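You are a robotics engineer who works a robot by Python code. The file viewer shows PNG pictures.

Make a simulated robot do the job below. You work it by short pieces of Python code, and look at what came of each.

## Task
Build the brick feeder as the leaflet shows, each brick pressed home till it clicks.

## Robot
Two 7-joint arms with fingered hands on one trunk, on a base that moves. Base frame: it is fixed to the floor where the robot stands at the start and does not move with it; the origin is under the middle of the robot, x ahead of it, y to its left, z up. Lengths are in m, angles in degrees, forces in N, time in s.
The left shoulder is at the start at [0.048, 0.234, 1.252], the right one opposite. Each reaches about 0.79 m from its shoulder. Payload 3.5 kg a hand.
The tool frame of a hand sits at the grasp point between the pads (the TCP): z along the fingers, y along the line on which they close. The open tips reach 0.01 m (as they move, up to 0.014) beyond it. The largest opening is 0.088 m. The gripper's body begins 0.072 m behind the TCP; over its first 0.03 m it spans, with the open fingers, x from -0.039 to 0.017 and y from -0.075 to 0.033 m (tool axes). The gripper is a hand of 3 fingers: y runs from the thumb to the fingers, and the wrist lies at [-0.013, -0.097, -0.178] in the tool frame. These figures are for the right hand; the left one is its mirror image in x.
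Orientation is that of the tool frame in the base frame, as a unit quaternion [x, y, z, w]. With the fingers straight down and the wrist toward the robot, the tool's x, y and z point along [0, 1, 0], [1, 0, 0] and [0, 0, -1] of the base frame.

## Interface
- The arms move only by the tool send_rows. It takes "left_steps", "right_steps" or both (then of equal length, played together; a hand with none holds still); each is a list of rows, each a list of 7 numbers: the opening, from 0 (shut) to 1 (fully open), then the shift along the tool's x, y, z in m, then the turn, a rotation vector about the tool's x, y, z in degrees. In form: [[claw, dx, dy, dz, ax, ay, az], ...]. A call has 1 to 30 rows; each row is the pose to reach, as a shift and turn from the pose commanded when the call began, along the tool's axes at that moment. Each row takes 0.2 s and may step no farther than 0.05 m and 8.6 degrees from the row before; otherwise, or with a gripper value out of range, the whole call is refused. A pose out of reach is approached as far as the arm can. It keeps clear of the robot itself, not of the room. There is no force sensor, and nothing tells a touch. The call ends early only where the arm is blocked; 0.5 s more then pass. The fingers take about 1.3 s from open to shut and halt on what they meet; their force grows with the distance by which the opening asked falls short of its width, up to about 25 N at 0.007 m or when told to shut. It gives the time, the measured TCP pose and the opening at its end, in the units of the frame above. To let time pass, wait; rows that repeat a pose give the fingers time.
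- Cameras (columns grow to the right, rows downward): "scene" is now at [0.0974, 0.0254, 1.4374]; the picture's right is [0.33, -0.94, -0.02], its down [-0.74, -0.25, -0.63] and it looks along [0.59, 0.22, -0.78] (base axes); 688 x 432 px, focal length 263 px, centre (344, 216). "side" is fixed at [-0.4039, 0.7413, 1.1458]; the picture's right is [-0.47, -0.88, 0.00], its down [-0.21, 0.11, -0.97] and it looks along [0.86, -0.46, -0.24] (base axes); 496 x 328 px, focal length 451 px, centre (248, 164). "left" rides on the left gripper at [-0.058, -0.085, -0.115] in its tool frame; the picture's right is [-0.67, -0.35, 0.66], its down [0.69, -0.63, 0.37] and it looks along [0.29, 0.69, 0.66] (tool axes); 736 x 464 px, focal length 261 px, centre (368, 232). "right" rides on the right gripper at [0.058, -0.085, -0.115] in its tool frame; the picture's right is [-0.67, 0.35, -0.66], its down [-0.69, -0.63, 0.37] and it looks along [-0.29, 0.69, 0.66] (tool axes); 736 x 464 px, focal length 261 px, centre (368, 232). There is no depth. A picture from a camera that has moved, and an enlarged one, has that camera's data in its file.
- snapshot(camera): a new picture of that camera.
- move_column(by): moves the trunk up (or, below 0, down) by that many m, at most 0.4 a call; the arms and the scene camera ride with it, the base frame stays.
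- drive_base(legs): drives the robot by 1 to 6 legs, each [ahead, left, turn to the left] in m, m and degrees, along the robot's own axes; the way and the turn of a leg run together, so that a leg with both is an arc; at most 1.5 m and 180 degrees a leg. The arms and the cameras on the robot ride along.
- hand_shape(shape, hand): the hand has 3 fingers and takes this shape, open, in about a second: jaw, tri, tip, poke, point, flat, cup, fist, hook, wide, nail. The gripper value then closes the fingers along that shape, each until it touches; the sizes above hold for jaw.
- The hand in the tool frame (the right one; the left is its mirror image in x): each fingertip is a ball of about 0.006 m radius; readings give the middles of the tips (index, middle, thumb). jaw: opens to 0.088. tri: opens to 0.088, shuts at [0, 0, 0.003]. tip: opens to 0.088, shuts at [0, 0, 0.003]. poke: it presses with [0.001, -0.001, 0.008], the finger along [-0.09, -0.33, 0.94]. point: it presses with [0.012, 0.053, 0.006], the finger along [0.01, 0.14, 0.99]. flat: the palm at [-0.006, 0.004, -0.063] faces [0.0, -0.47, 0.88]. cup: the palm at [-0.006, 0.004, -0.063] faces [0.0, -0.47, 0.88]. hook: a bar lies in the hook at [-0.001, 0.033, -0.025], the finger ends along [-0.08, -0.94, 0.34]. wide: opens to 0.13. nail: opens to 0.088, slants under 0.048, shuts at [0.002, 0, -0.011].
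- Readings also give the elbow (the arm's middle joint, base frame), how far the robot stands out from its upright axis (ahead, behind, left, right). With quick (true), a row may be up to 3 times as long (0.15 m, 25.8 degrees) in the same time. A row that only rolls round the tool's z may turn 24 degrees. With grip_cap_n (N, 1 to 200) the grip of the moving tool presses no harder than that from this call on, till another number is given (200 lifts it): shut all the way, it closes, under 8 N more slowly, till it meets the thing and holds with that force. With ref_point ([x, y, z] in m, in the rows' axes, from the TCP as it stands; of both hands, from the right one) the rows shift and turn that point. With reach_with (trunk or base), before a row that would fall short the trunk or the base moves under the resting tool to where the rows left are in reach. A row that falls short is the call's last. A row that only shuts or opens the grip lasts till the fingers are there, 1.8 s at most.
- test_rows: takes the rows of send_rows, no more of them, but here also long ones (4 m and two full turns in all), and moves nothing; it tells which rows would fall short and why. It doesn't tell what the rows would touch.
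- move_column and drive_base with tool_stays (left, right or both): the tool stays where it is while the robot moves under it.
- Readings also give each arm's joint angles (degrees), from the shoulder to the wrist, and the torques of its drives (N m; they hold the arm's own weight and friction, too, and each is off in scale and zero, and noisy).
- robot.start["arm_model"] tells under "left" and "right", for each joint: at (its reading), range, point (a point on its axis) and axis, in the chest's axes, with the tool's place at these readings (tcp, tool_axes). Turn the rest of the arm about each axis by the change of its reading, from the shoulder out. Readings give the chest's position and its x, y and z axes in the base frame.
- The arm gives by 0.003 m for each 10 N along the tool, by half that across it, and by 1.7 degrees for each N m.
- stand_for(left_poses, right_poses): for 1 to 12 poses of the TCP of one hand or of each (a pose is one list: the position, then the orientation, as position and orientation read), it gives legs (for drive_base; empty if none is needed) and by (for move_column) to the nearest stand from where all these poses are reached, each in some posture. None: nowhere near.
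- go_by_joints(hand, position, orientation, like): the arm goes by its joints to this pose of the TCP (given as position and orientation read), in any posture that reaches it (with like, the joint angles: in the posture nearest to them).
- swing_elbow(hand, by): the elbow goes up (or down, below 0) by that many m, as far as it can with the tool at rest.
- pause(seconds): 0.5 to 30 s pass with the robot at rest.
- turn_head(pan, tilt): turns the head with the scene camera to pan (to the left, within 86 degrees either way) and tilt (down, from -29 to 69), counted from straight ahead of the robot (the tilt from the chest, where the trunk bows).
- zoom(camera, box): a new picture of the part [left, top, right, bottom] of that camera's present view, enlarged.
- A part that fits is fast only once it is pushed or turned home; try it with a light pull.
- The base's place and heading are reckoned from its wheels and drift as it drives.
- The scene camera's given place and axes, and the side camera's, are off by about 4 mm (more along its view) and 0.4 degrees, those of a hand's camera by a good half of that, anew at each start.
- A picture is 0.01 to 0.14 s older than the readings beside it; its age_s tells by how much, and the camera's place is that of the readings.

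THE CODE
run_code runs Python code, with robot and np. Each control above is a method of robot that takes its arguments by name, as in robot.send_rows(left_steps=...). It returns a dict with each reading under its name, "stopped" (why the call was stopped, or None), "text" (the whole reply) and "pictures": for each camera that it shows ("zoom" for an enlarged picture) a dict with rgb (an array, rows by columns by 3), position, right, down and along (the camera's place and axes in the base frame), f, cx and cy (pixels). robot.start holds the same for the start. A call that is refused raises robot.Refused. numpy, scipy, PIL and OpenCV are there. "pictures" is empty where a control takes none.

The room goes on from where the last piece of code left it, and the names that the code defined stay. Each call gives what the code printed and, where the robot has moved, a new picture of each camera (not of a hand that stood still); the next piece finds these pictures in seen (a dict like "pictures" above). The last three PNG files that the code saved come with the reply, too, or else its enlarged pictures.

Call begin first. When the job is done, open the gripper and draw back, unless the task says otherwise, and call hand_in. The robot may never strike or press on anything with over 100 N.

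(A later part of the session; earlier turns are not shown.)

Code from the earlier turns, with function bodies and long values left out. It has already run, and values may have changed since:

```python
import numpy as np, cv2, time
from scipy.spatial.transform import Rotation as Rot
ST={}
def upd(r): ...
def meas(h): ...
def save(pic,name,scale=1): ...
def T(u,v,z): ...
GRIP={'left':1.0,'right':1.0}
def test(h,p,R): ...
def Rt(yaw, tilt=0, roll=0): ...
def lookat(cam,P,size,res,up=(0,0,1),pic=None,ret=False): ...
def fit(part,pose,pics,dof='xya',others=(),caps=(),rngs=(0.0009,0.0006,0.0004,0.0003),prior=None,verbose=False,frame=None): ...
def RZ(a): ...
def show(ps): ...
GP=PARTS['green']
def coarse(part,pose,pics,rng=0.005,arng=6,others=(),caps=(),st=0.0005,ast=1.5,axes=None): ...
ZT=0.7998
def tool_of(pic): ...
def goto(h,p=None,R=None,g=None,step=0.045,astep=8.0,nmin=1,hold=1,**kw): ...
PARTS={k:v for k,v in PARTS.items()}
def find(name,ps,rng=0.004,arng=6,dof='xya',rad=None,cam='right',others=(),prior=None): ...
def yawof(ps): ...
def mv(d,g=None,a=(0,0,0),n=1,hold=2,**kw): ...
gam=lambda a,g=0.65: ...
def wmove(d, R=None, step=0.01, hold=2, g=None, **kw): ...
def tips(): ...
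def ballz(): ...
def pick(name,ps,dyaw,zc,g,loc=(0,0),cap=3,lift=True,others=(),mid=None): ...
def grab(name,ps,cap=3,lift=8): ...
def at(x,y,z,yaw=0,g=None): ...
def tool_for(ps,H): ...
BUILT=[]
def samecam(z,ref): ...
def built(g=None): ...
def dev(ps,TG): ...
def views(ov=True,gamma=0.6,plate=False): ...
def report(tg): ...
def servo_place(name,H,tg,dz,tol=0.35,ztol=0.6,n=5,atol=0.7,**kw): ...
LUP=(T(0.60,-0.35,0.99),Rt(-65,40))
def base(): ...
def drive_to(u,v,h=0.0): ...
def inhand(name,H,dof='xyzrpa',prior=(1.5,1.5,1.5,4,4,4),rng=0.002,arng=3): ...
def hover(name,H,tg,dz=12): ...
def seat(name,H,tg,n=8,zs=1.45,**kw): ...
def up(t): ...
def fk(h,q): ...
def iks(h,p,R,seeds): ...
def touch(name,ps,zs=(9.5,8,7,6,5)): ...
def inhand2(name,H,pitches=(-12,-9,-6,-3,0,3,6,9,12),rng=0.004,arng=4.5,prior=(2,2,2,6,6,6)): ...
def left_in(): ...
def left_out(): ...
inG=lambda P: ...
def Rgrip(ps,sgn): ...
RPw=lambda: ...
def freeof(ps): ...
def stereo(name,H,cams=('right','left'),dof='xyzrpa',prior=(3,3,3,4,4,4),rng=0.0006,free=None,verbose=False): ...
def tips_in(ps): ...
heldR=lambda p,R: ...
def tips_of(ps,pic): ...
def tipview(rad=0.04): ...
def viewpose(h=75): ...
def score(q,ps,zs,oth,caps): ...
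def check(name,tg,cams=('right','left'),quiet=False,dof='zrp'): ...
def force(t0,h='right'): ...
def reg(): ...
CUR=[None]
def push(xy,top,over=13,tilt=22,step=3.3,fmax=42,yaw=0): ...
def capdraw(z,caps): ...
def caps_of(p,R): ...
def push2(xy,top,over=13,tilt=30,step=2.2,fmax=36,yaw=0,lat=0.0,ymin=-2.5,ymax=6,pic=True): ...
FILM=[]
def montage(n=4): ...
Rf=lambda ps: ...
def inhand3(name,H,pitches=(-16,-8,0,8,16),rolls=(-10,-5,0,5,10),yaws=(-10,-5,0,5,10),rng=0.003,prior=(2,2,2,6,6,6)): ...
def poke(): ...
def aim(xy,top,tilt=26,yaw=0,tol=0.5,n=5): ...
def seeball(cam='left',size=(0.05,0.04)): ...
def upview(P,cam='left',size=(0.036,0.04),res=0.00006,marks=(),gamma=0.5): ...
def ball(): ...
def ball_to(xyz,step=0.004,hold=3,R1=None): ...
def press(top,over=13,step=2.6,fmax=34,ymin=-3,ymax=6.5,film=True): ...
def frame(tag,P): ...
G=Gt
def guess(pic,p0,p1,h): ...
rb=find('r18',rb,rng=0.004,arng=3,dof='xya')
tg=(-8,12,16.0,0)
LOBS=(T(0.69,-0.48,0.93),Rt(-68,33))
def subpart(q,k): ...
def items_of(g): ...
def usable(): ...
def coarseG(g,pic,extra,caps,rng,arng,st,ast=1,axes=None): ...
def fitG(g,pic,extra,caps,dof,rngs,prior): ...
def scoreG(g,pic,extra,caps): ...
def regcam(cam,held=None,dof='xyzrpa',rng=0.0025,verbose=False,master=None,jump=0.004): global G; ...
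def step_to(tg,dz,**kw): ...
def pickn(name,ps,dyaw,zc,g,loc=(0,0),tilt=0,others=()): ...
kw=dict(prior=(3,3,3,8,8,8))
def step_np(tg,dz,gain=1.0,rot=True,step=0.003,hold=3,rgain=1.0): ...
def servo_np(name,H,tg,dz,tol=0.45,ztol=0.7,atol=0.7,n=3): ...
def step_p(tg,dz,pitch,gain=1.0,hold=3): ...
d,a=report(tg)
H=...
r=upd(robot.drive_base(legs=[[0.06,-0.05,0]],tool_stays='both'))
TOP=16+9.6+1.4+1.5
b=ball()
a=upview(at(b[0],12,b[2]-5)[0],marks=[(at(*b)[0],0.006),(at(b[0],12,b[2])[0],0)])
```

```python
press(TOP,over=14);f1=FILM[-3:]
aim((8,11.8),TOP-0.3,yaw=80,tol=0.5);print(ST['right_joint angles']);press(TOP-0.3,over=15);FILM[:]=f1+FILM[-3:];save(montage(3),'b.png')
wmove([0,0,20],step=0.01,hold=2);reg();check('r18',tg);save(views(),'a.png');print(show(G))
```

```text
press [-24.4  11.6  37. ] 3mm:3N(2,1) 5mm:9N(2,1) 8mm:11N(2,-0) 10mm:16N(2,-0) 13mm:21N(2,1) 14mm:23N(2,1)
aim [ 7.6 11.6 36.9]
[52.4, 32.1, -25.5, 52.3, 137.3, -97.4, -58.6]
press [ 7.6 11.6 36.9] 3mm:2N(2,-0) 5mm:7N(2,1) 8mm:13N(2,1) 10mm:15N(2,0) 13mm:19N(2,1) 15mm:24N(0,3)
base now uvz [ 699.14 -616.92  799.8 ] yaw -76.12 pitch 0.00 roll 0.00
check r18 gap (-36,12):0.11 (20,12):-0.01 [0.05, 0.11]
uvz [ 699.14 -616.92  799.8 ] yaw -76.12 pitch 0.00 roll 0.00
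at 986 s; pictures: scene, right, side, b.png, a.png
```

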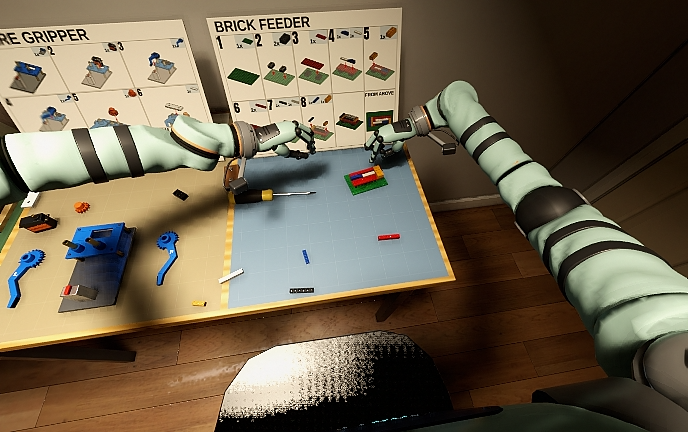

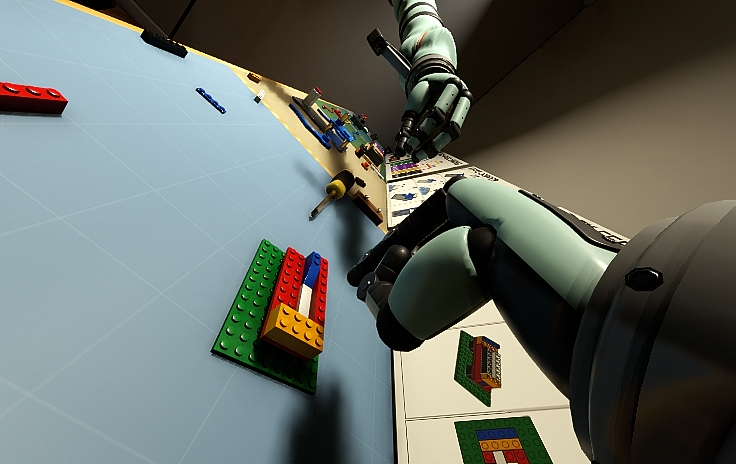

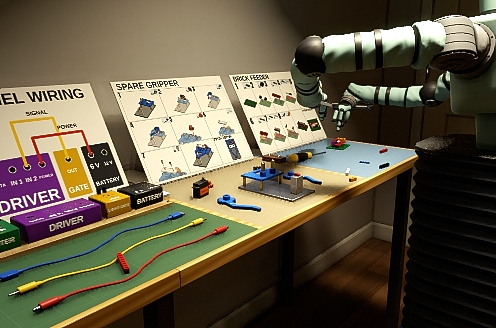

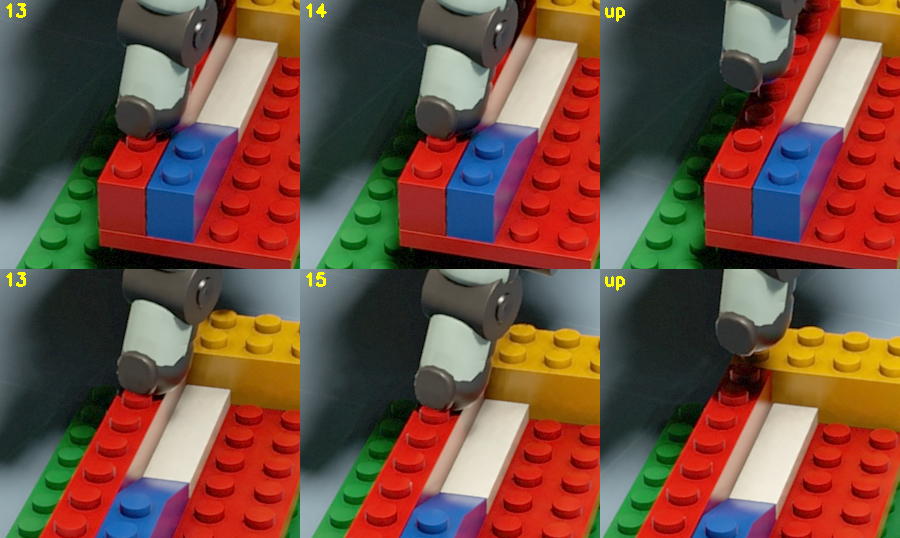

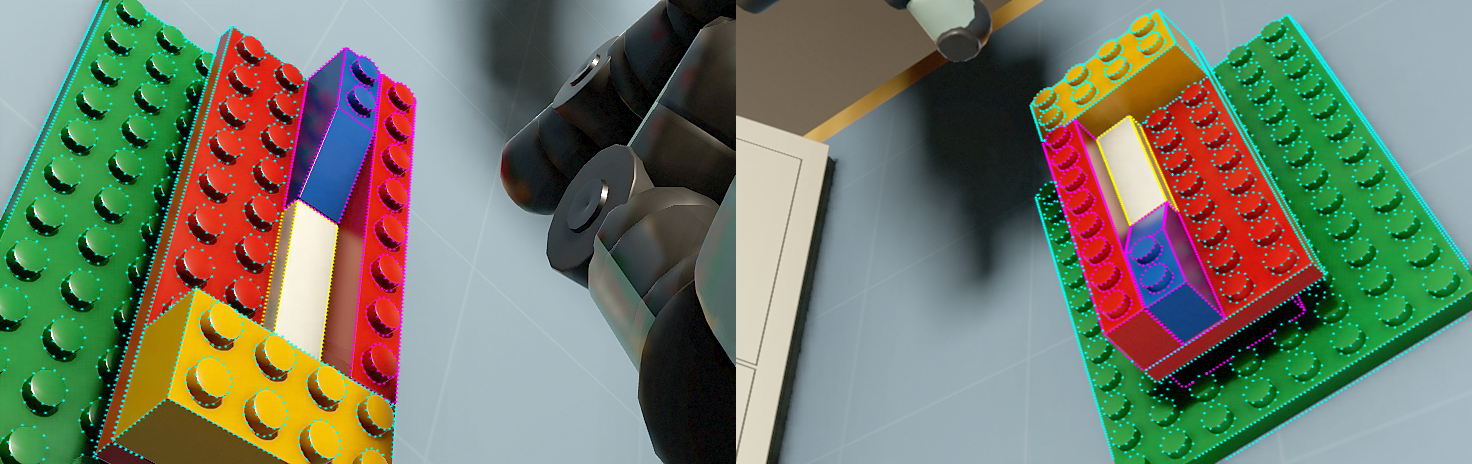

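```python
BUILT.append(('r18',-8,12,16.0,0));CUR[0]=None
def toshape(s):
    if ST['right_shape']!='poke': mv([0,0,0],g=0.7,hold=0,grip_cap_n=200)
    upd(robot.hand_shape(shape=s,hand='right'));GRIP['right']=1.0
wmove([0,0,30],step=0.02,hold=0)
goto('right',T(0.63,-0.69,0.94),Rt(45));toshape('tip')
goto('left',T(0.675,-0.42,0.99),LUP[1])
drive_to(0.07,-0.49);drive_to(0.07,0.10);drive_to(0.065,0.61)
print(show(meas('right')),show(meas('left')))
goto('right',rb[0]+[0,0,0.06],Rt(yawof(rb)+90),0.22,hold=3)
rb=find('r18',rb,rng=0.007,arng=3);save(find.im,'a.png')
```

```text
None (np.float64(0.0724910592874492), np.float64(-0.48908782066555645), -0.05000000000000071)
None (np.float64(0.06979725583736249), np.float64(0.08415220185814372), 0.05000000000000071)
None (np.float64(0.06823749896724879), np.float64(0.6191708437375704), -0.4499999999999993)
uvz [544.43 411.84 939.8 ] yaw 134.18 pitch -0.09 roll -179.86 uvz [593.08 681.39 988.5 ] yaw 24.31 pitch 0.00 roll 140.17
fit [-1.11  0.28  0.    0.    0.    0.6 ] [(437, 487, 0.059)] sd [0.09 0.05 0.19]
r18 uvz [480.54 442.03 799.8 ] yaw -22.04 pitch 0.00 roll 0.00
at 1001 s; pictures: scene, right, left, side, a.png
```

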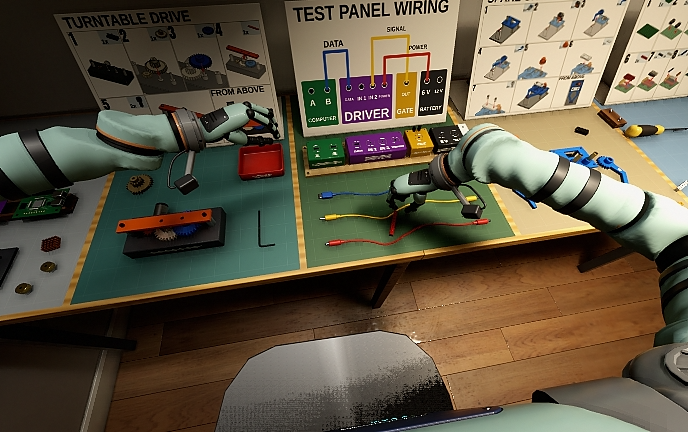

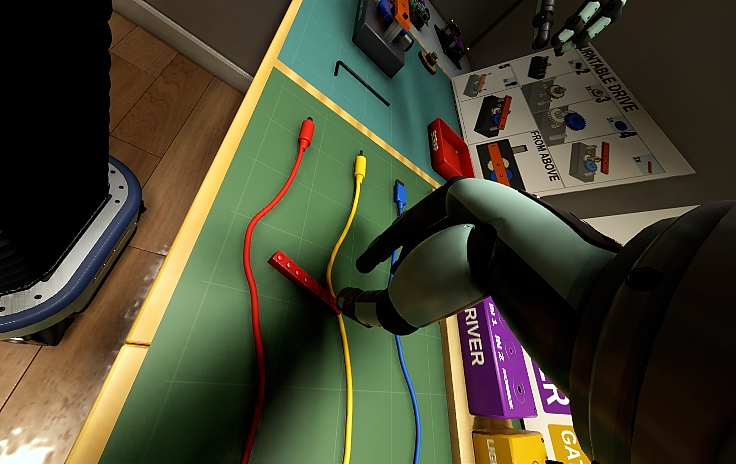

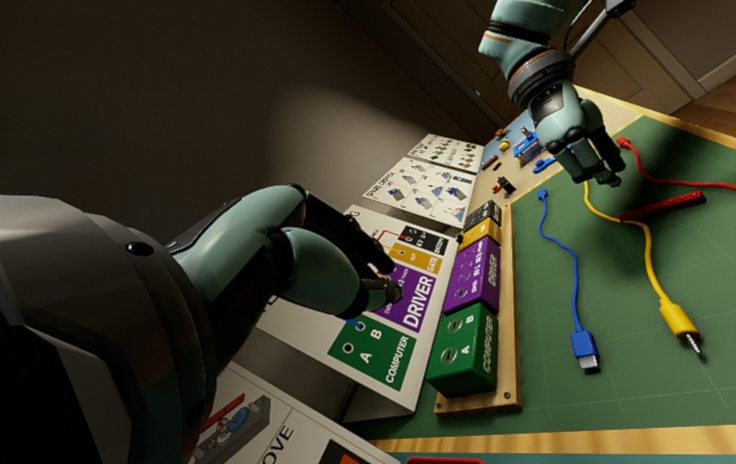

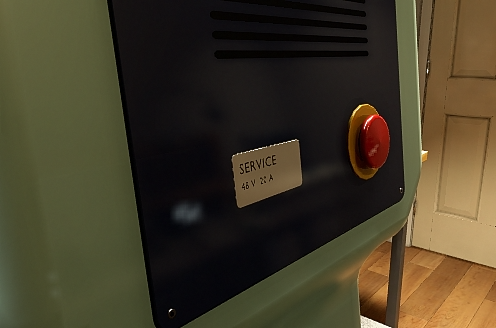

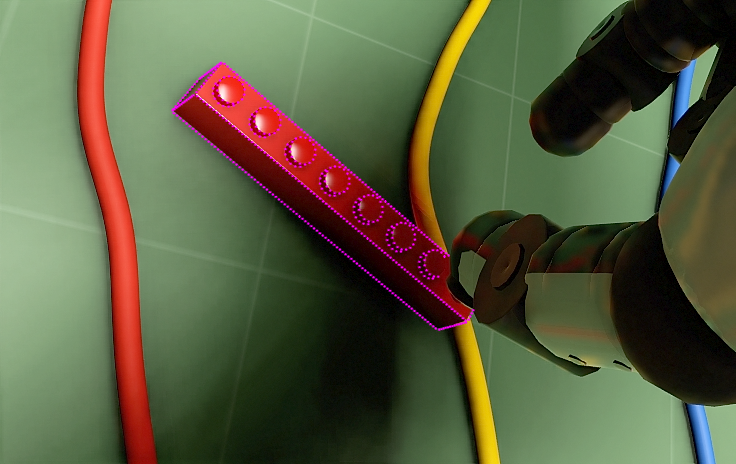

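```python
rb=pick('r18',rb,90,0.0076,0.19,loc=(-0.0005,0));save(find.im,'b.png');print(ballz())
H=grab('r18',rb,cap=3,lift=10);save(find.im,'a.png')
save(gam(lookat('left',rb[0]+[0,0,0.008],(0.1,0.06),0.1/736),0.6),'c.png')
```

```text
fit [-0.2   0.24  0.    0.    0.    0.56] [(264, 298, 0.057)] sd [0.09 0.18 0.57]
r18 uvz [480.84 441.96 799.8 ] yaw -22.23 pitch 0.00 roll 0.00
to go [-0.85  0.79  2.38] [ 0.29 -0.14  0.21]
fit [0.14 0.27 0.   0.   0.   0.82] [(269, 303, 0.055)] sd [0.09 0.18 0.57]
r18 uvz [482.76 442.33 799.8 ] yaw -22.16 pitch 0.00 roll 0.00
to go [ 0.58 -0.64  0.12] [-0.29 -0.04 -0.38]
fit [0.21 0.2  0.   0.   0.   0.78] [(268, 303, 0.061)] sd [0.09 0.17 0.55]
r18 uvz [482.77 442.33 799.8 ] yaw -22.14 pitch 0.00 roll 0.00
to go [ 0.56 -0.56 14.12] [-0.29 -0.04 -0.4 ]
fit [ 0.45 -0.06  0.    0.    0.   -0.6 ] [(272, 314, 0.107)] sd [0.09 0.24 0.79]
r18 uvz [481.73 442.04 799.8 ] yaw -22.74 pitch 0.00 roll 0.00
to go [-0.93 -0.9  -0.65] [ 0.2  -0.33  0.72]
fit [-0.2   0.11  0.    0.    0.    0.09] [(278, 327, 0.087)] sd [0.09 0.2  0.7 ]
r18 uvz [481.07 442.54 799.8 ] yaw -22.65 pitch 0.00 roll 0.00
to go [0.33 0.69 1.77] [-0.19  0.26  0.05]
0.00937270090986253
1006.6 0.0026 [[0.0004, 0.0082, 0.0037], [-0.0069, -0.0028, -0.0427], [-0.0004, -0.0091, 0.0029]]
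expected in hand [-0.0719 -0.0658 12.1249]
1007.9 0.0026 [[0.0004, 0.0082, 0.0037], [-0.0072, -0.0031, -0.0439], [-0.0004, -0.0091, 0.0029]]
in hand [-0.1  -0.56 12.6 ] by tips [-0.17 -0.45 12.75] grip height 9.5 uvz [482.   443.05 809.78] yaw -19.67 pitch -0.14 roll -2.04
at 1008 s; pictures: scene, right, side, b.png, a.png, c.png
```

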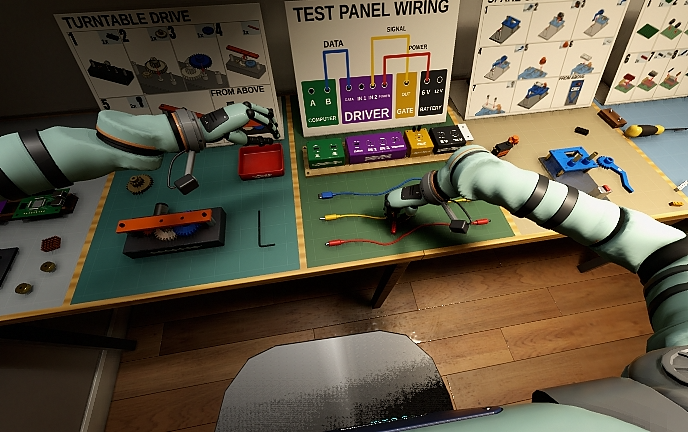

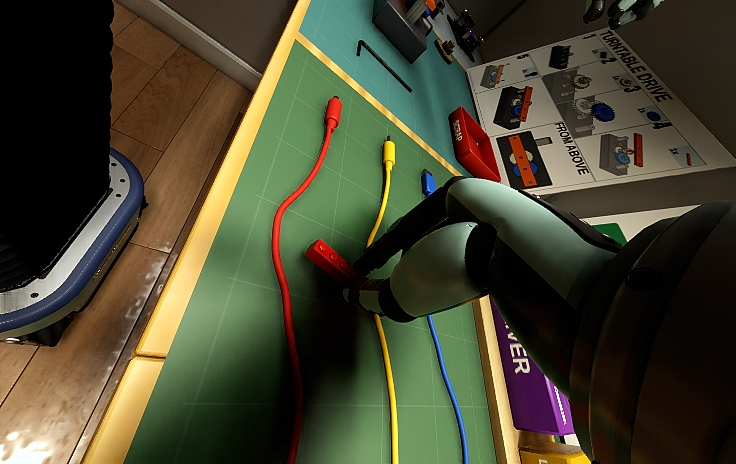

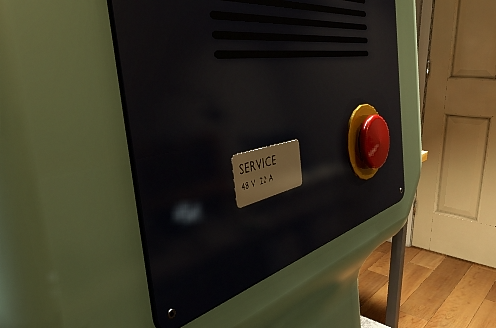

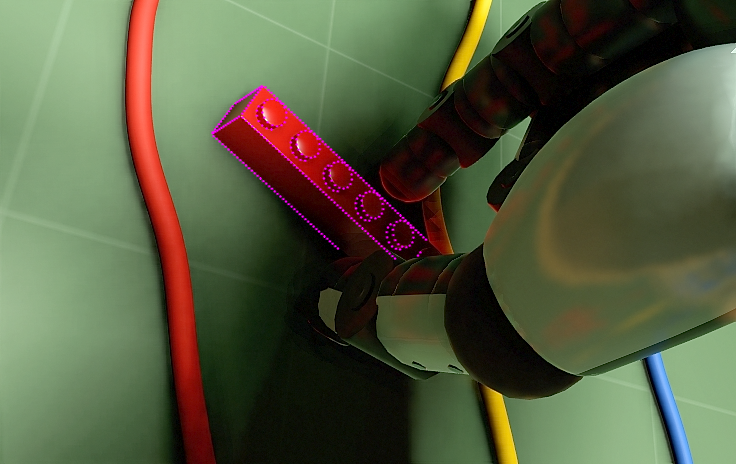

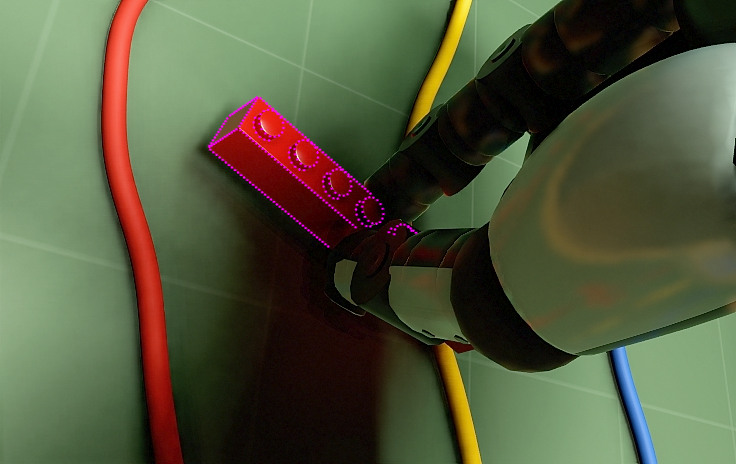

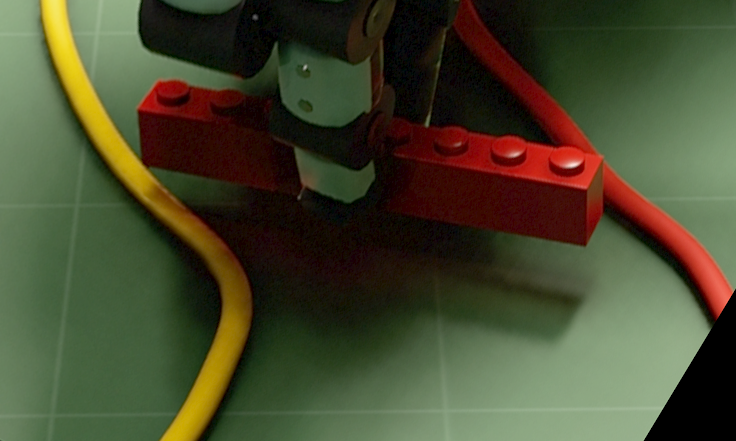

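```python
wmove([0,0,-9.7],step=0.002,hold=2);mv([0,0,0],g=0.17,hold=2)
rb=find('r18',(np.r_[inhand.ps[0][:2],ZT],RZ(yawof(inhand.ps))),rng=0.002,arng=3);print(ballz())
mv([0,0,2.0],n=2,hold=2);rb=find('r18',rb,rng=0.002,arng=1.5);print(ballz())
H=grab('r18',rb,cap=3,lift=10);save(find.im,'a.png')
```

```text
fit [ 0.03 -0.18  0.    0.    0.   -0.96] [(278, 316, 0.068)] sd [0.09 0.21 0.68]
r18 uvz [480.12 441.58 799.8 ] yaw -20.63 pitch 0.00 roll 0.00
0.009943147190268897
fit [-0.21  0.16  0.    0.    0.    0.64] [(270, 313, 0.092)] sd [0.1  0.21 0.71]
r18 uvz [481.41 441.34 799.8 ] yaw -20.74 pitch 0.00 roll 0.00
0.008150205111691622
1013.2 0.0042 [[0.0012, 0.0086, 0.0032], [-0.0073, -0.0037, -0.0416], [-0.0007, -0.0082, 0.0024]]
expected in hand [-0.2932 -1.5392 10.7674]
1014.5 0.0026 [[0.0015, 0.0092, 0.0039], [-0.0069, -0.0027, -0.0448], [-0.0007, -0.0082, 0.0024]]
in hand [-0.01 -0.18 10.03] by tips [-0.46  0.5  10.98] grip height 7.8 uvz [480.99 441.04 809.57] yaw -19.70 pitch -0.14 roll 0.28
at 1015 s; pictures: scene, side, a.png
```

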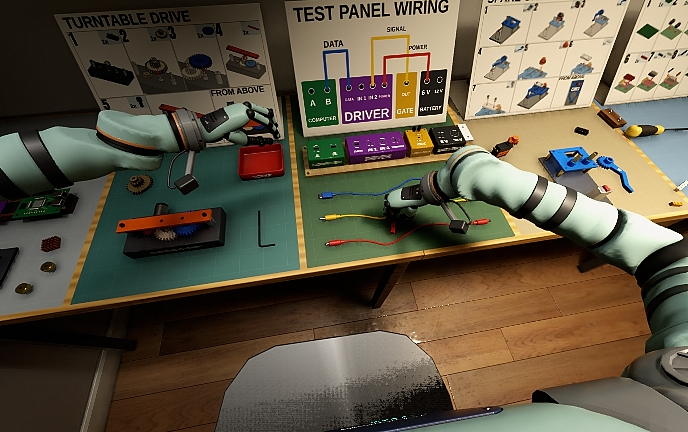

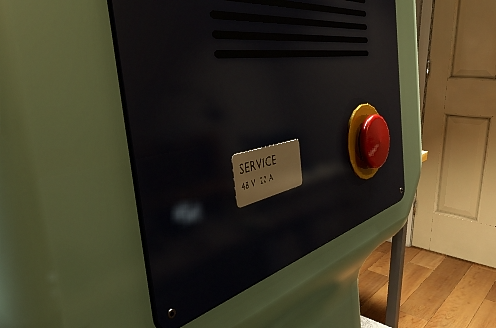

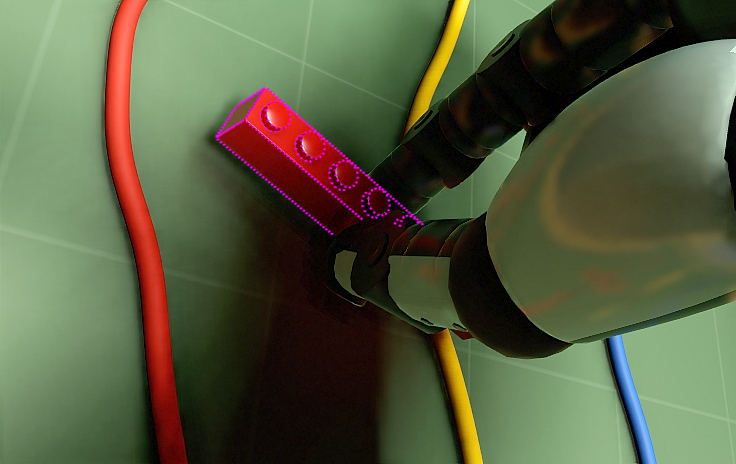

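```python
wmove([0,0,40],step=0.012,hold=0)
goto('right',T(0.56,0.42,0.91),Rt(35),step=0.03,astep=5)
H=inhand('r18',H,prior=(.7,.7,.7,4,4,4))
drive_to(0.07,0.05);H=inhand('r18',H,prior=(.7,.7,.7,4,4,4));tips()
drive_to(0.09,-0.44);H=inhand('r18',H,prior=(.7,.7,.7,4,4,4));tips()
PK=(T(0.60,-0.575,ZT),RZ(-76))
p,R=tool_for(PK,H);goto('right',p+[0,0,0.06],R,step=0.02,astep=5,hold=0);goto('right',p+[0,0,0.008],R,step=0.012,hold=3)
goto('left',*LOBS,step=0.03,hold=3)
H=inhand('r18',H,prior=(.7,.7,.7,4,4,4));tips();save(find.im,'a.png')
save(gam(lookat('side',PK[0]+[0,0,0.012],(0.09,0.06),0.09/736),0.5),'b.png')
```

```text
in hand [ 0.46  1.14 11.15] by tips [ 0.95  0.4  10.12] grip height 6.9 uvz [562.29 419.23 898.22] yaw -58.27 pitch 0.74 roll 2.16
None (np.float64(0.08049739008412632), np.float64(0.06795013016649787), 1.0500000000000007)
in hand [-0.01 -0.15 10.26] by tips [-0.43  0.5  11.17] grip height 7.7 uvz [ 573.6  -121.55  900.32] yaw -52.92 pitch 0.69 roll -0.27
1021.2 0.0025 [[0.0015, 0.0092, 0.0039], [-0.0069, -0.0027, -0.0448], [0.0008, -0.0082, 0.003]]
None (np.float64(0.07953639922721817), np.float64(-0.43173798906045846), -0.4499999999999993)
in hand [-0.21  0.7  11.25] by tips [-0.07  0.5  10.97] grip height 7.5 uvz [ 574.15 -631.41  897.78] yaw -53.68 pitch 0.78 roll -0.51
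1024.4 0.0025 [[0.0015, 0.0092, 0.0039], [-0.0069, -0.0027, -0.0448], [0.0008, -0.0082, 0.003]]
in hand [ 0.18  0.62 11.09] by tips [ 0.25  0.5  10.93] grip height 7.5 uvz [ 600.58 -576.05  806.23] yaw -75.50 pitch 0.27 roll -1.93
1030.2 0.0017 [[0.0015, 0.0092, 0.0039], [-0.0069, -0.0027, -0.0448], [0.0008, -0.0082, 0.003]]
at 1030 s; pictures: scene, right, left, side, a.png, b.png
```

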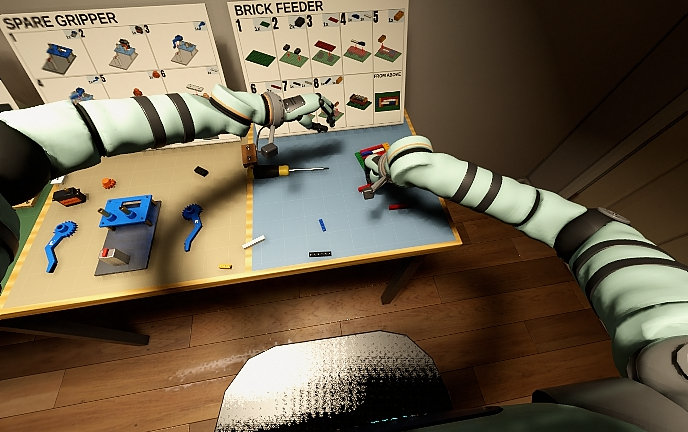

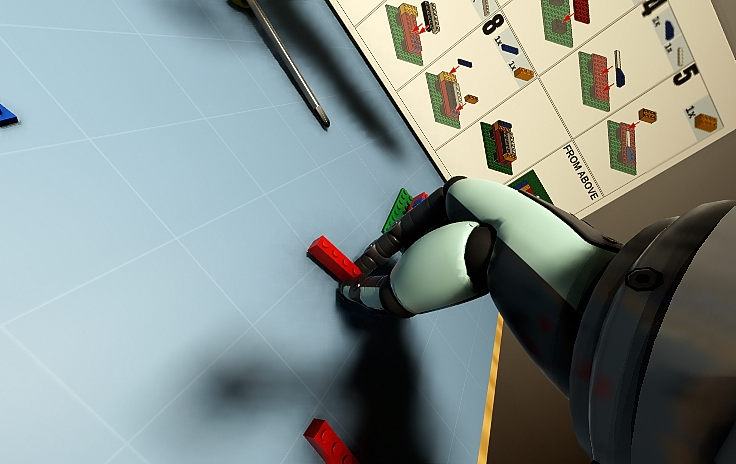

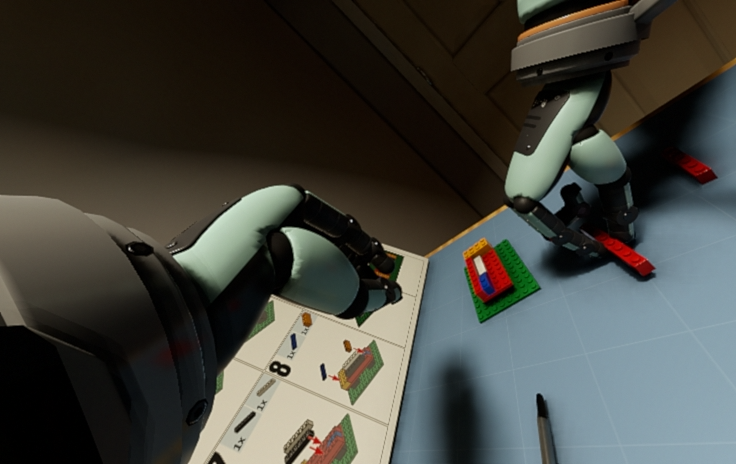

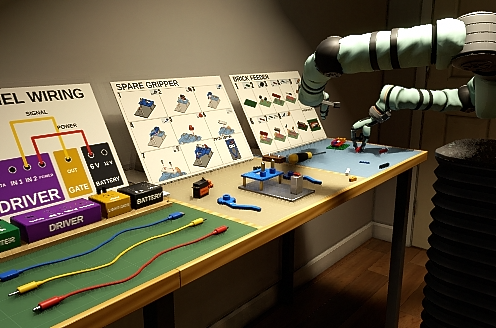

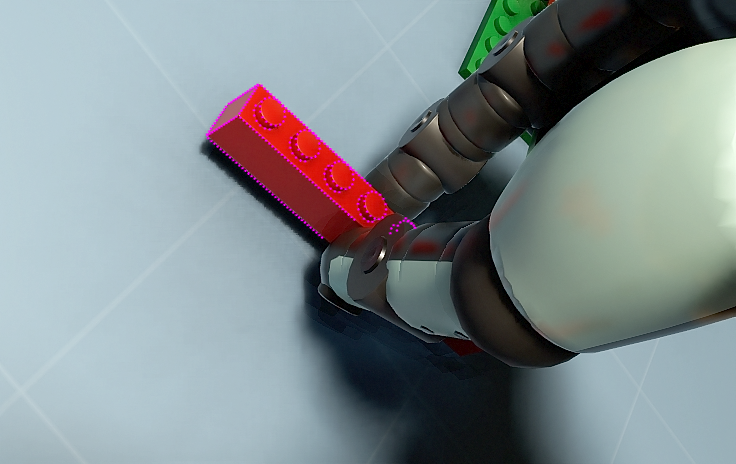

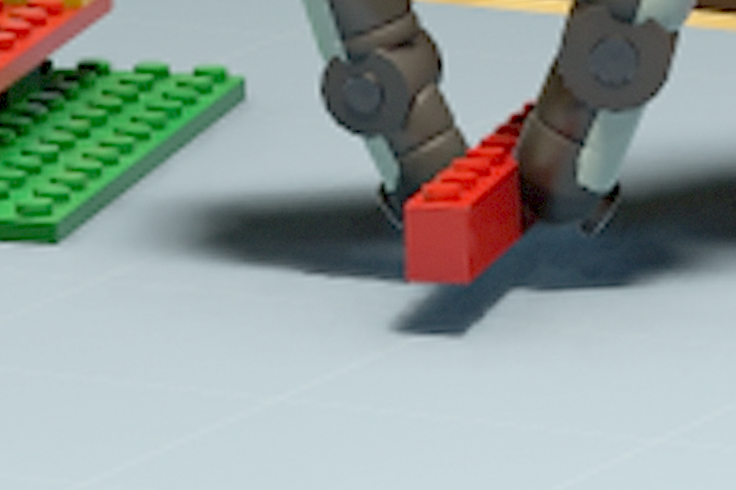

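```python
wmove([0,0,-6.0],step=0.002,hold=2)
mv([0,0,0],g=0.2,hold=2);wmove([0,0,30],step=0.008,hold=2)
rb=find('r18',(np.r_[inhand.ps[0][:2],ZT],RZ(yawof(inhand.ps))),rng=0.004,arng=4.5)
wmove([0,0,15],step=0.015,hold=0);toshape('nail')
rb=pickn('r18',rb,90,0.0140,0.2,tilt=8,loc=(-0.0005,0));save(find.im,'a.png');print(ballz());tips()
save(gam(lookat('side',rb[0]+[0,0,0.012],(0.07,0.045),0.07/736),0.5),'b.png')
```

```text
fit [ 0.12 -0.17  0.    0.    0.   -0.4 ] [(321, 326, 0.05)] sd [0.07 0.08 0.2 ]
r18 uvz [ 598.43 -574.4   799.8 ] yaw -74.41 pitch 0.00 roll 0.00
fit [-0.02  0.16  0.    0.    0.    0.18] [(294, 297, 0.048)] sd [0.08 0.09 0.28]
r18 uvz [ 600.15 -575.14  799.8 ] yaw -74.23 pitch 0.00 roll 0.00
to go [-1.79  0.78  7.02] [ 0.25  0.15 -0.21]
fit [-0.08  0.07  0.    0.    0.   -0.17] [(300, 322, 0.074)] sd [0.09 0.09 0.3 ]
r18 uvz [ 598.41 -575.76  799.8 ] yaw -74.40 pitch 0.00 roll 0.00
to go [ 0.79 -1.29 -1.76] [-0.25 -0.26  0.37]
fit [0.19 0.19 0.   0.   0.   0.74] [(306, 322, 0.076)] sd [0.09 0.09 0.3 ]
r18 uvz [ 598.4  -575.76  799.8 ] yaw -74.41 pitch 0.00 roll 0.00
to go [ 0.76 -2.47  6.76] [-0.25 -0.26  0.38]
fit [ 0.96 -0.1   0.    0.    0.    0.93] [(361, 375, 0.063)] sd [0.08 0.08 0.27]
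r18 uvz [ 600.94 -576.03  799.8 ] yaw -74.24 pitch 0.00 roll 0.00
to go [-0.09  1.81  1.26] [ 0.21 -0.01 -0.23]
fit [ 0.07 -0.03  0.    0.    0.    0.71] [(350, 357, 0.059)] sd [0.08 0.08 0.28]
r18 uvz [ 599.7  -573.95  799.8 ] yaw -74.27 pitch 0.00 roll 0.00
to go [ 0.29 -0.93 -0.08] [ 0.17  0.02 -0.28]
0.01404659762019389
1042.1 0.0187 [[0.0024, 0.0154, -0.0096], [-0.0078, -0.0032, -0.0393], [0.0019, -0.0156, -0.0122]]
at 1042 s; pictures: scene, right, side, a.png, b.png
```

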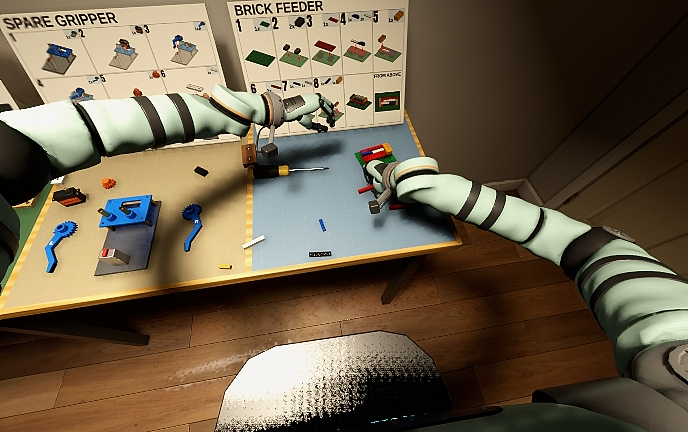

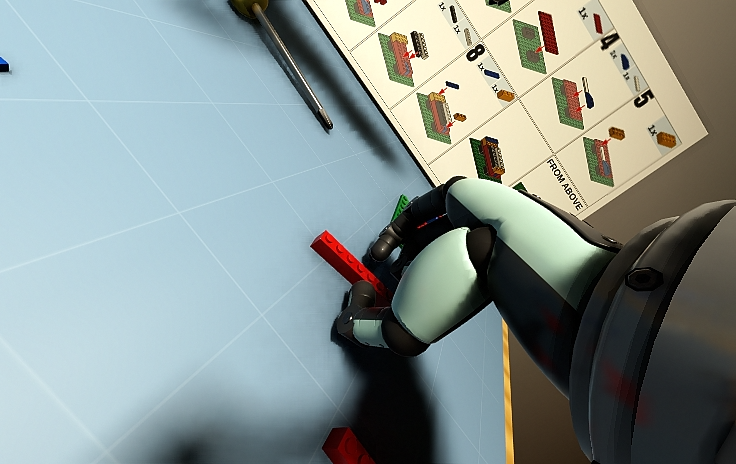

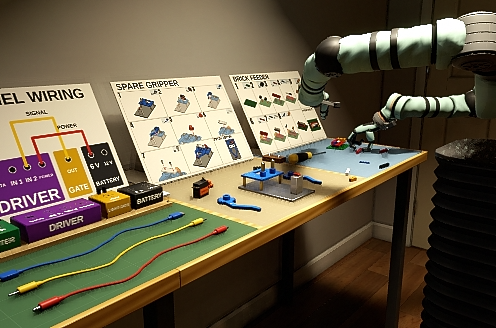

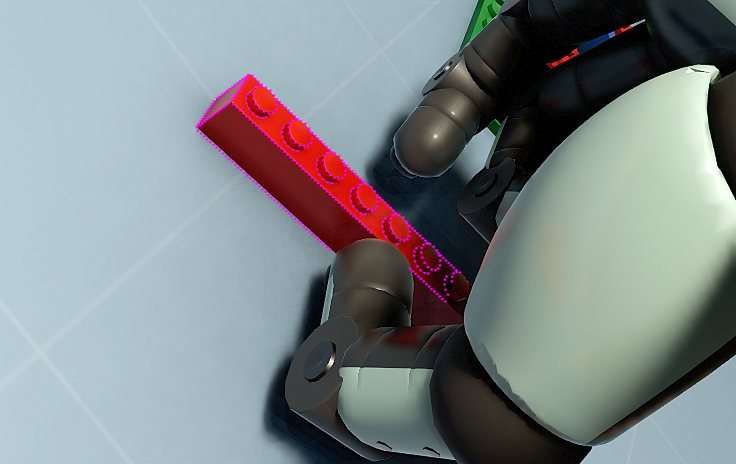

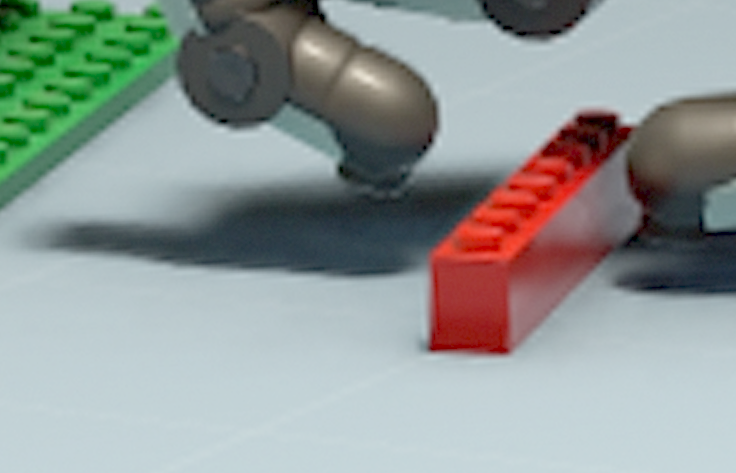

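```python
mv([0,0.8,0.4],hold=2);print(ballz())
mv([0,0,0],g=0.0,hold=2,grip_cap_n=4);tips()
a=gam(lookat('side',rb[0]+[0,0,0.012],(0.07,0.045),0.07/736),0.5);b=gam(lookat('left',rb[0]+[0,0,0.012],(0.07,0.045),0.07/736),0.5)
rb2=find('r18',rb,rng=0.004,arng=4.5)
p,Rr=tool_of(find.z);H=(Rr.inv().apply(rb2[0]-p),Rr.inv()*rb2[1]);print(H[0]*1000)
wmove([0,0,9],step=0.002,hold=5);tips()
c=gam(lookat('side',rb[0]+[0,0,0.016],(0.07,0.045),0.07/736),0.5);d=gam(lookat('left',rb[0]+[0,0,0.016],(0.07,0.045),0.07/736),0.5)
save(np.vstack([np.hstack([a,b]),np.hstack([c,d])]),'b.png')
```

```text
0.013041950511584521
1044.5 0.0032 [[0.0028, 0.0058, -0.0103], [-0.0082, -0.0029, -0.0443], [0.0027, -0.0109, -0.0122]]
fit [-0.44 -0.11  0.    0.    0.   -0.88] [(274, 284, 0.073)] sd [0.12 0.12 0.41]
r18 uvz [ 599.63 -575.34  799.8 ] yaw -73.65 pitch 0.00 roll 0.00
[ 1.7075 -3.9807  2.124 ]
1046.6 0.0031 [[0.0028, 0.0058, -0.0103], [-0.0078, -0.0027, -0.045], [0.0016, -0.0103, -0.0103]]
at 1047 s; pictures: scene, right, side, b.png
```

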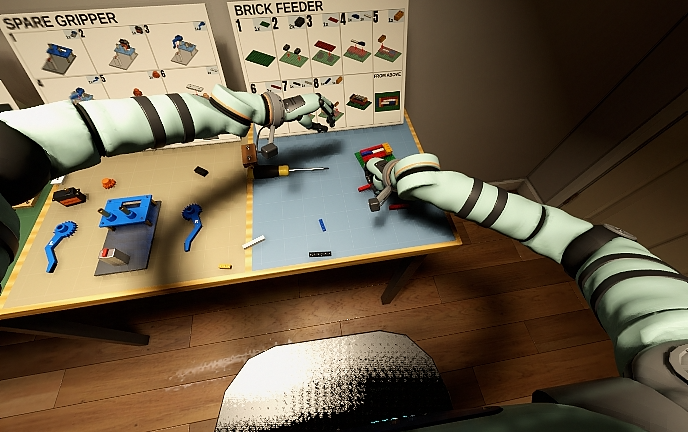

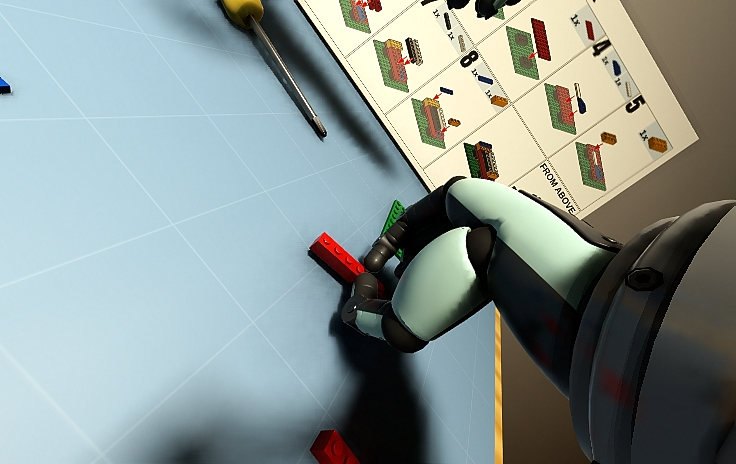

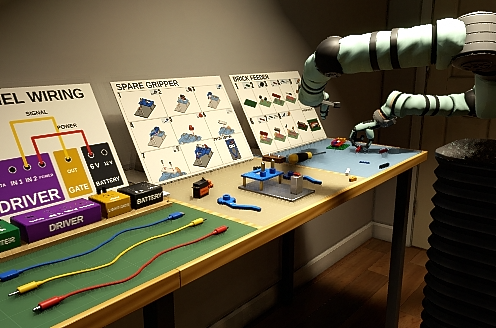

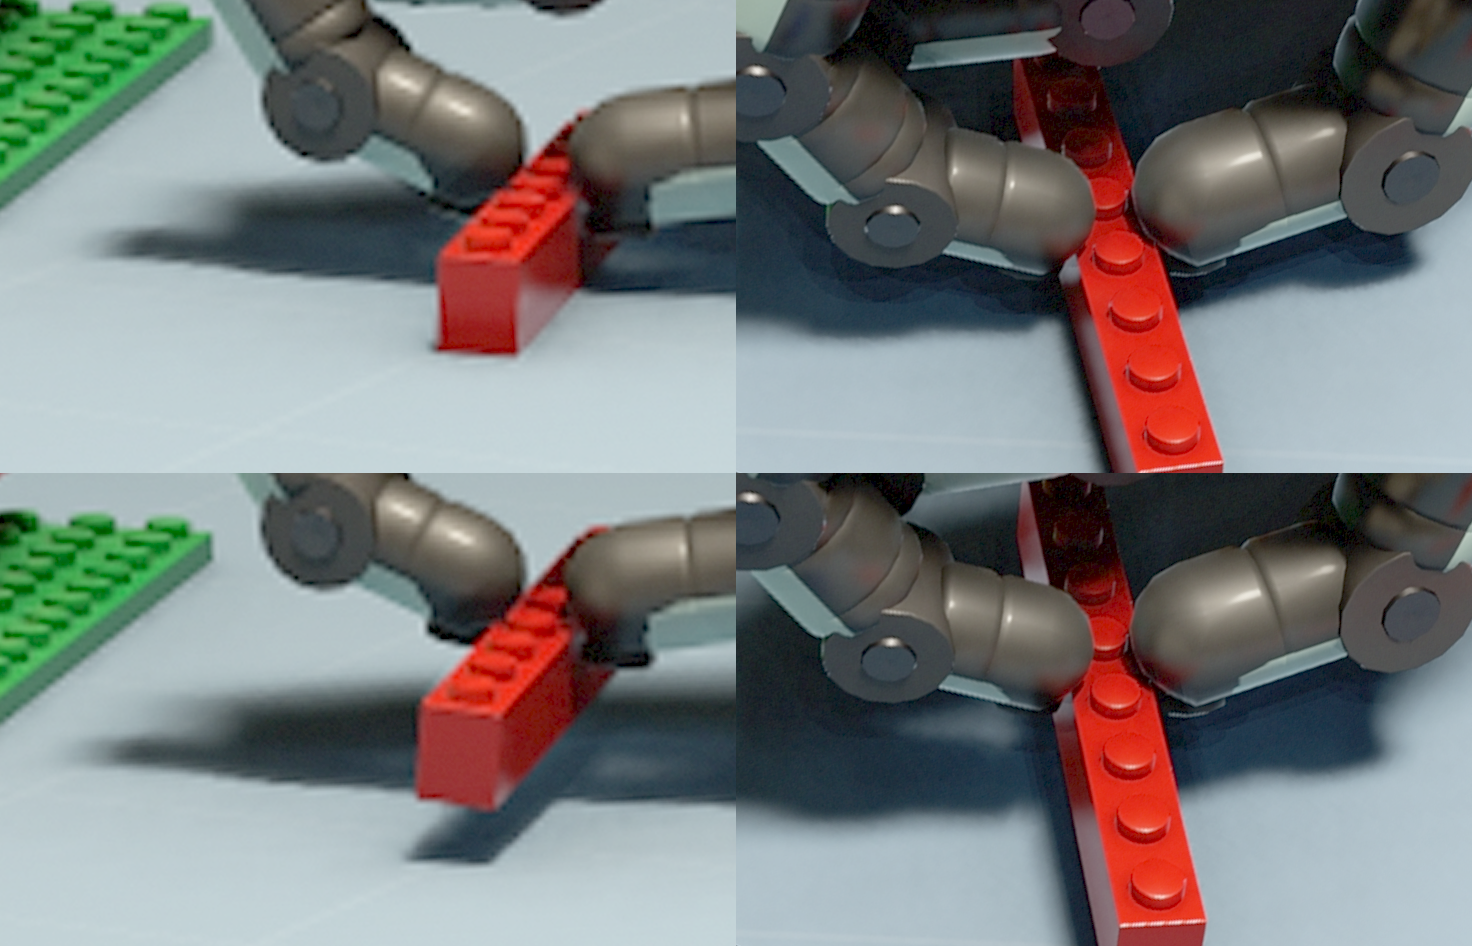

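```python
H=inhand2('r18',H,pitches=(-3,0,3),rng=0.002,arng=4.5,prior=(2,2,2,2,2,6))
tg=(-8,-4,16.0,0);tgo=(-9.0,-5.0,16.0,0)
CUR[0]=lambda p,R:(PARTS['r18'],(p+R.apply(H[0]),R*H[1]))
wmove([0,0,45],step=0.01,hold=0)
p,R=tool_for(at(*tgo),H);goto('right',p+[0,0,0.045],R,step=0.02,astep=3,hold=2);reg();print(show(G))
p,R=tool_for(at(*tgo),H);goto('right',p+[0,0,0.019],R,step=0.01,hold=3)
H=stereo('r18',H,rng=0.0012,**kw);report(tgo);H=stereo('r18',H,rng=0,**kw);report(tgo);H=stereo('r18',H,rng=0,**kw);report(tgo);tips();save(views(),'a.png');print(show(meas('right')))
```

```text
fit [-0.55 -0.2   0.57  1.15 -2.04 -1.71] [(282, 301, 0.106)] sd [0.86 0.42 0.82 0.7  0.82 0.7 ]
in hand [ 1.63 -4.65  1.44] up [ 0.059  0.104 -0.993] uvz [ 597.56 -575.06  808.78] yaw -75.89 pitch -3.40 roll 2.21
base now uvz [ 703.4  -615.61  799.8 ] yaw -75.88 pitch 0.00 roll 0.00
uvz [ 703.4  -615.61  799.8 ] yaw -75.88 pitch 0.00 roll 0.00
base now uvz [ 702.42 -608.21  799.8 ] yaw -75.85 pitch 0.00 roll 0.00
dev [ 7.81 -0.43 17.46] rot [0.81 2.35 2.32] | hand [ 1.4  -4.08  2.87] [0.18, 0.32] j1 13.8 j6 0.19
dev [ 6.67  1.12 16.21] rot [3.49 7.32 6.92] | hand [ 2.42 -2.67  4.29] [0.16, 0.17] j1 13.8 j6 0.19
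dev [ 6.29  1.19 16.08] rot [3.42 7.86 7.29] | hand [ 2.8  -2.6   4.47] [0.17, 0.13] j1 13.8 j6 0.19
1051.7 0.0026 [[0.0028, 0.0058, -0.0103], [-0.009, -0.0011, -0.0466], [0.0027, -0.0106, -0.0114]]
uvz [ 701.81 -610.31  836.6 ] yaw 105.46 pitch -3.35 roll 173.98
at 1052 s; pictures: scene, right, side, a.png
```

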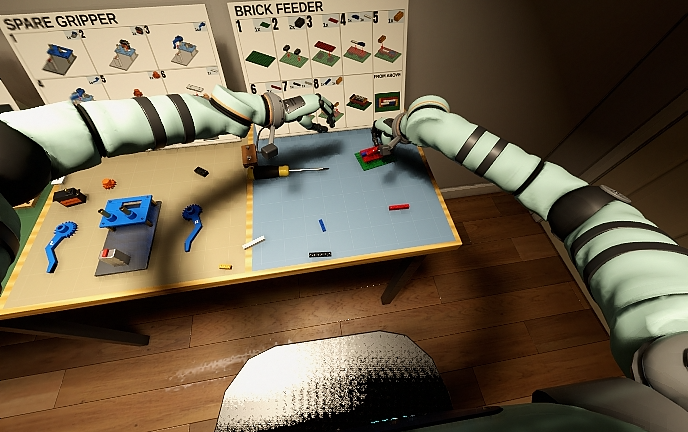

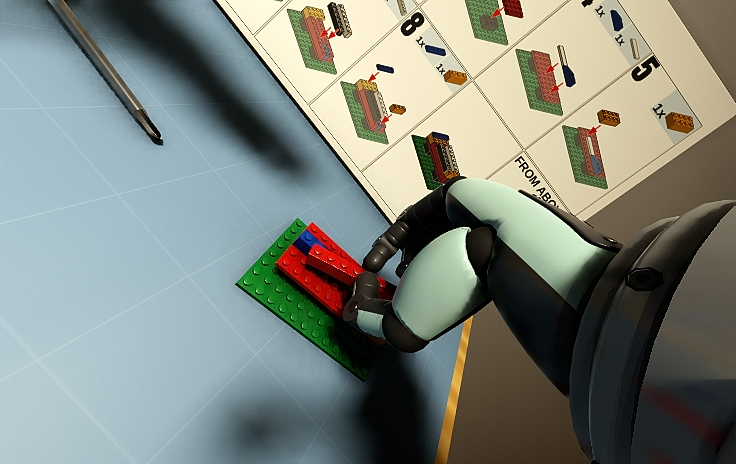

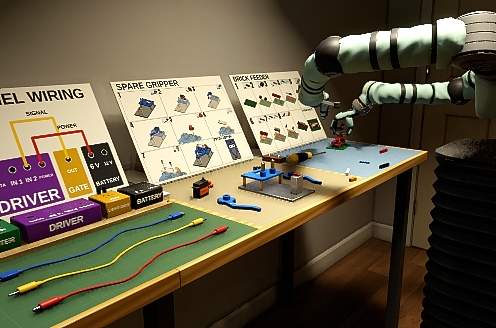

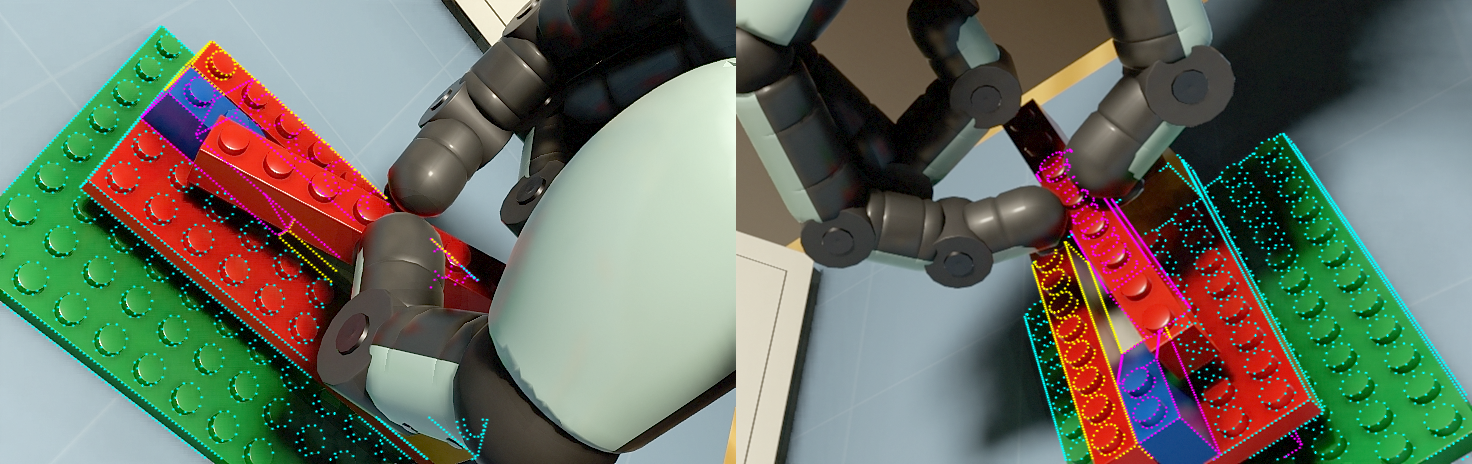

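```python
def wide(name,H,pitches=range(-28,13,4),yaws=range(-12,13,3),rolls=(-4,0,4),piv=None):
    q=PARTS[name];p,R=stereo.tool;zs=stereo.zs;caps=stereo.caps;oth=[(GP,G)]+built();res=[]
    top=p+R.apply(piv if piv is not None else H[0]+H[1].apply([0,0,q.h-0.002]))
    y0=round((yawof((p,R*H[1]))-yawof(G))/90)*90+yawof(G)
    for a in pitches:
        for c in yaws:
            Rr=RZ(y0+c)*Rot.from_euler('y',a,degrees=True);ps=(top-Rr.apply([0,0,q.h-0.002]),Rr)
            g=coarse(q,ps,zs[:1],rng=0.002,arng=0,caps=caps,others=oth,st=0.0007,axes=[R.apply([1,0,0]),R.apply([0,1,0])]);s1=coarse.score
            d=g[0]-zs[0]['position'];d/=np.linalg.norm(d)
            g=coarse(q,g,zs[1:],rng=0.0021,arng=0,caps=caps,others=oth,st=0.0007,axes=[d,d*0]);res.append((s1+coarse.score,a,c,g))
    res.sort(key=lambda t:-t[0]);print([(round(r[0],3),r[1],r[2]) for r in res[:6]]);best=(-1,None)
    for s,a,c,g in res[:4]:
        g=fit(q,g,zs,'xyzrpa',others=oth,caps=caps,rngs=(0.0009,0.0006,0.0005,0.0004,0.0003),prior=(3,3,3,8,8,8),frame=G[1]);s=score(q,g,zs,oth,caps)
        if s>best[0]: best=(s,g)
    g=best[1];return (R.inv().apply(g[0]-p),R.inv()*g[1])
H=wide('r18',H,piv=np.array([0.0022,-0.003,-0.005]))
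H=stereo('r18',H,rng=0,**kw);report(tgo);save(views(),'a.png')
P=stereo.ps[0]+[0,0,0.006]
a=gam(lookat('side',P,(0.07,0.06),0.07/736),0.5);b=gam(lookat('left',P,(0.07,0.06),0.07/736),0.45);save(np.hstack([a,b]),'b.png')
```

```text
[(np.float64(0.233), -20, 3), (np.float64(0.23), -16, 3), (np.float64(0.22), -20, 0), (np.float64(0.2), -24, -3), (np.float64(0.2), -12, 6), (np.float64(0.197), -16, 6)]
dev [10.62  1.92 16.17] rot [  5.59 -16.49   4.29] | hand [-1.54 -1.96  4.12] [0.04, 0.13] j1 13.8 j6 0.19
at 1052 s; pictures: a.png, b.png
```

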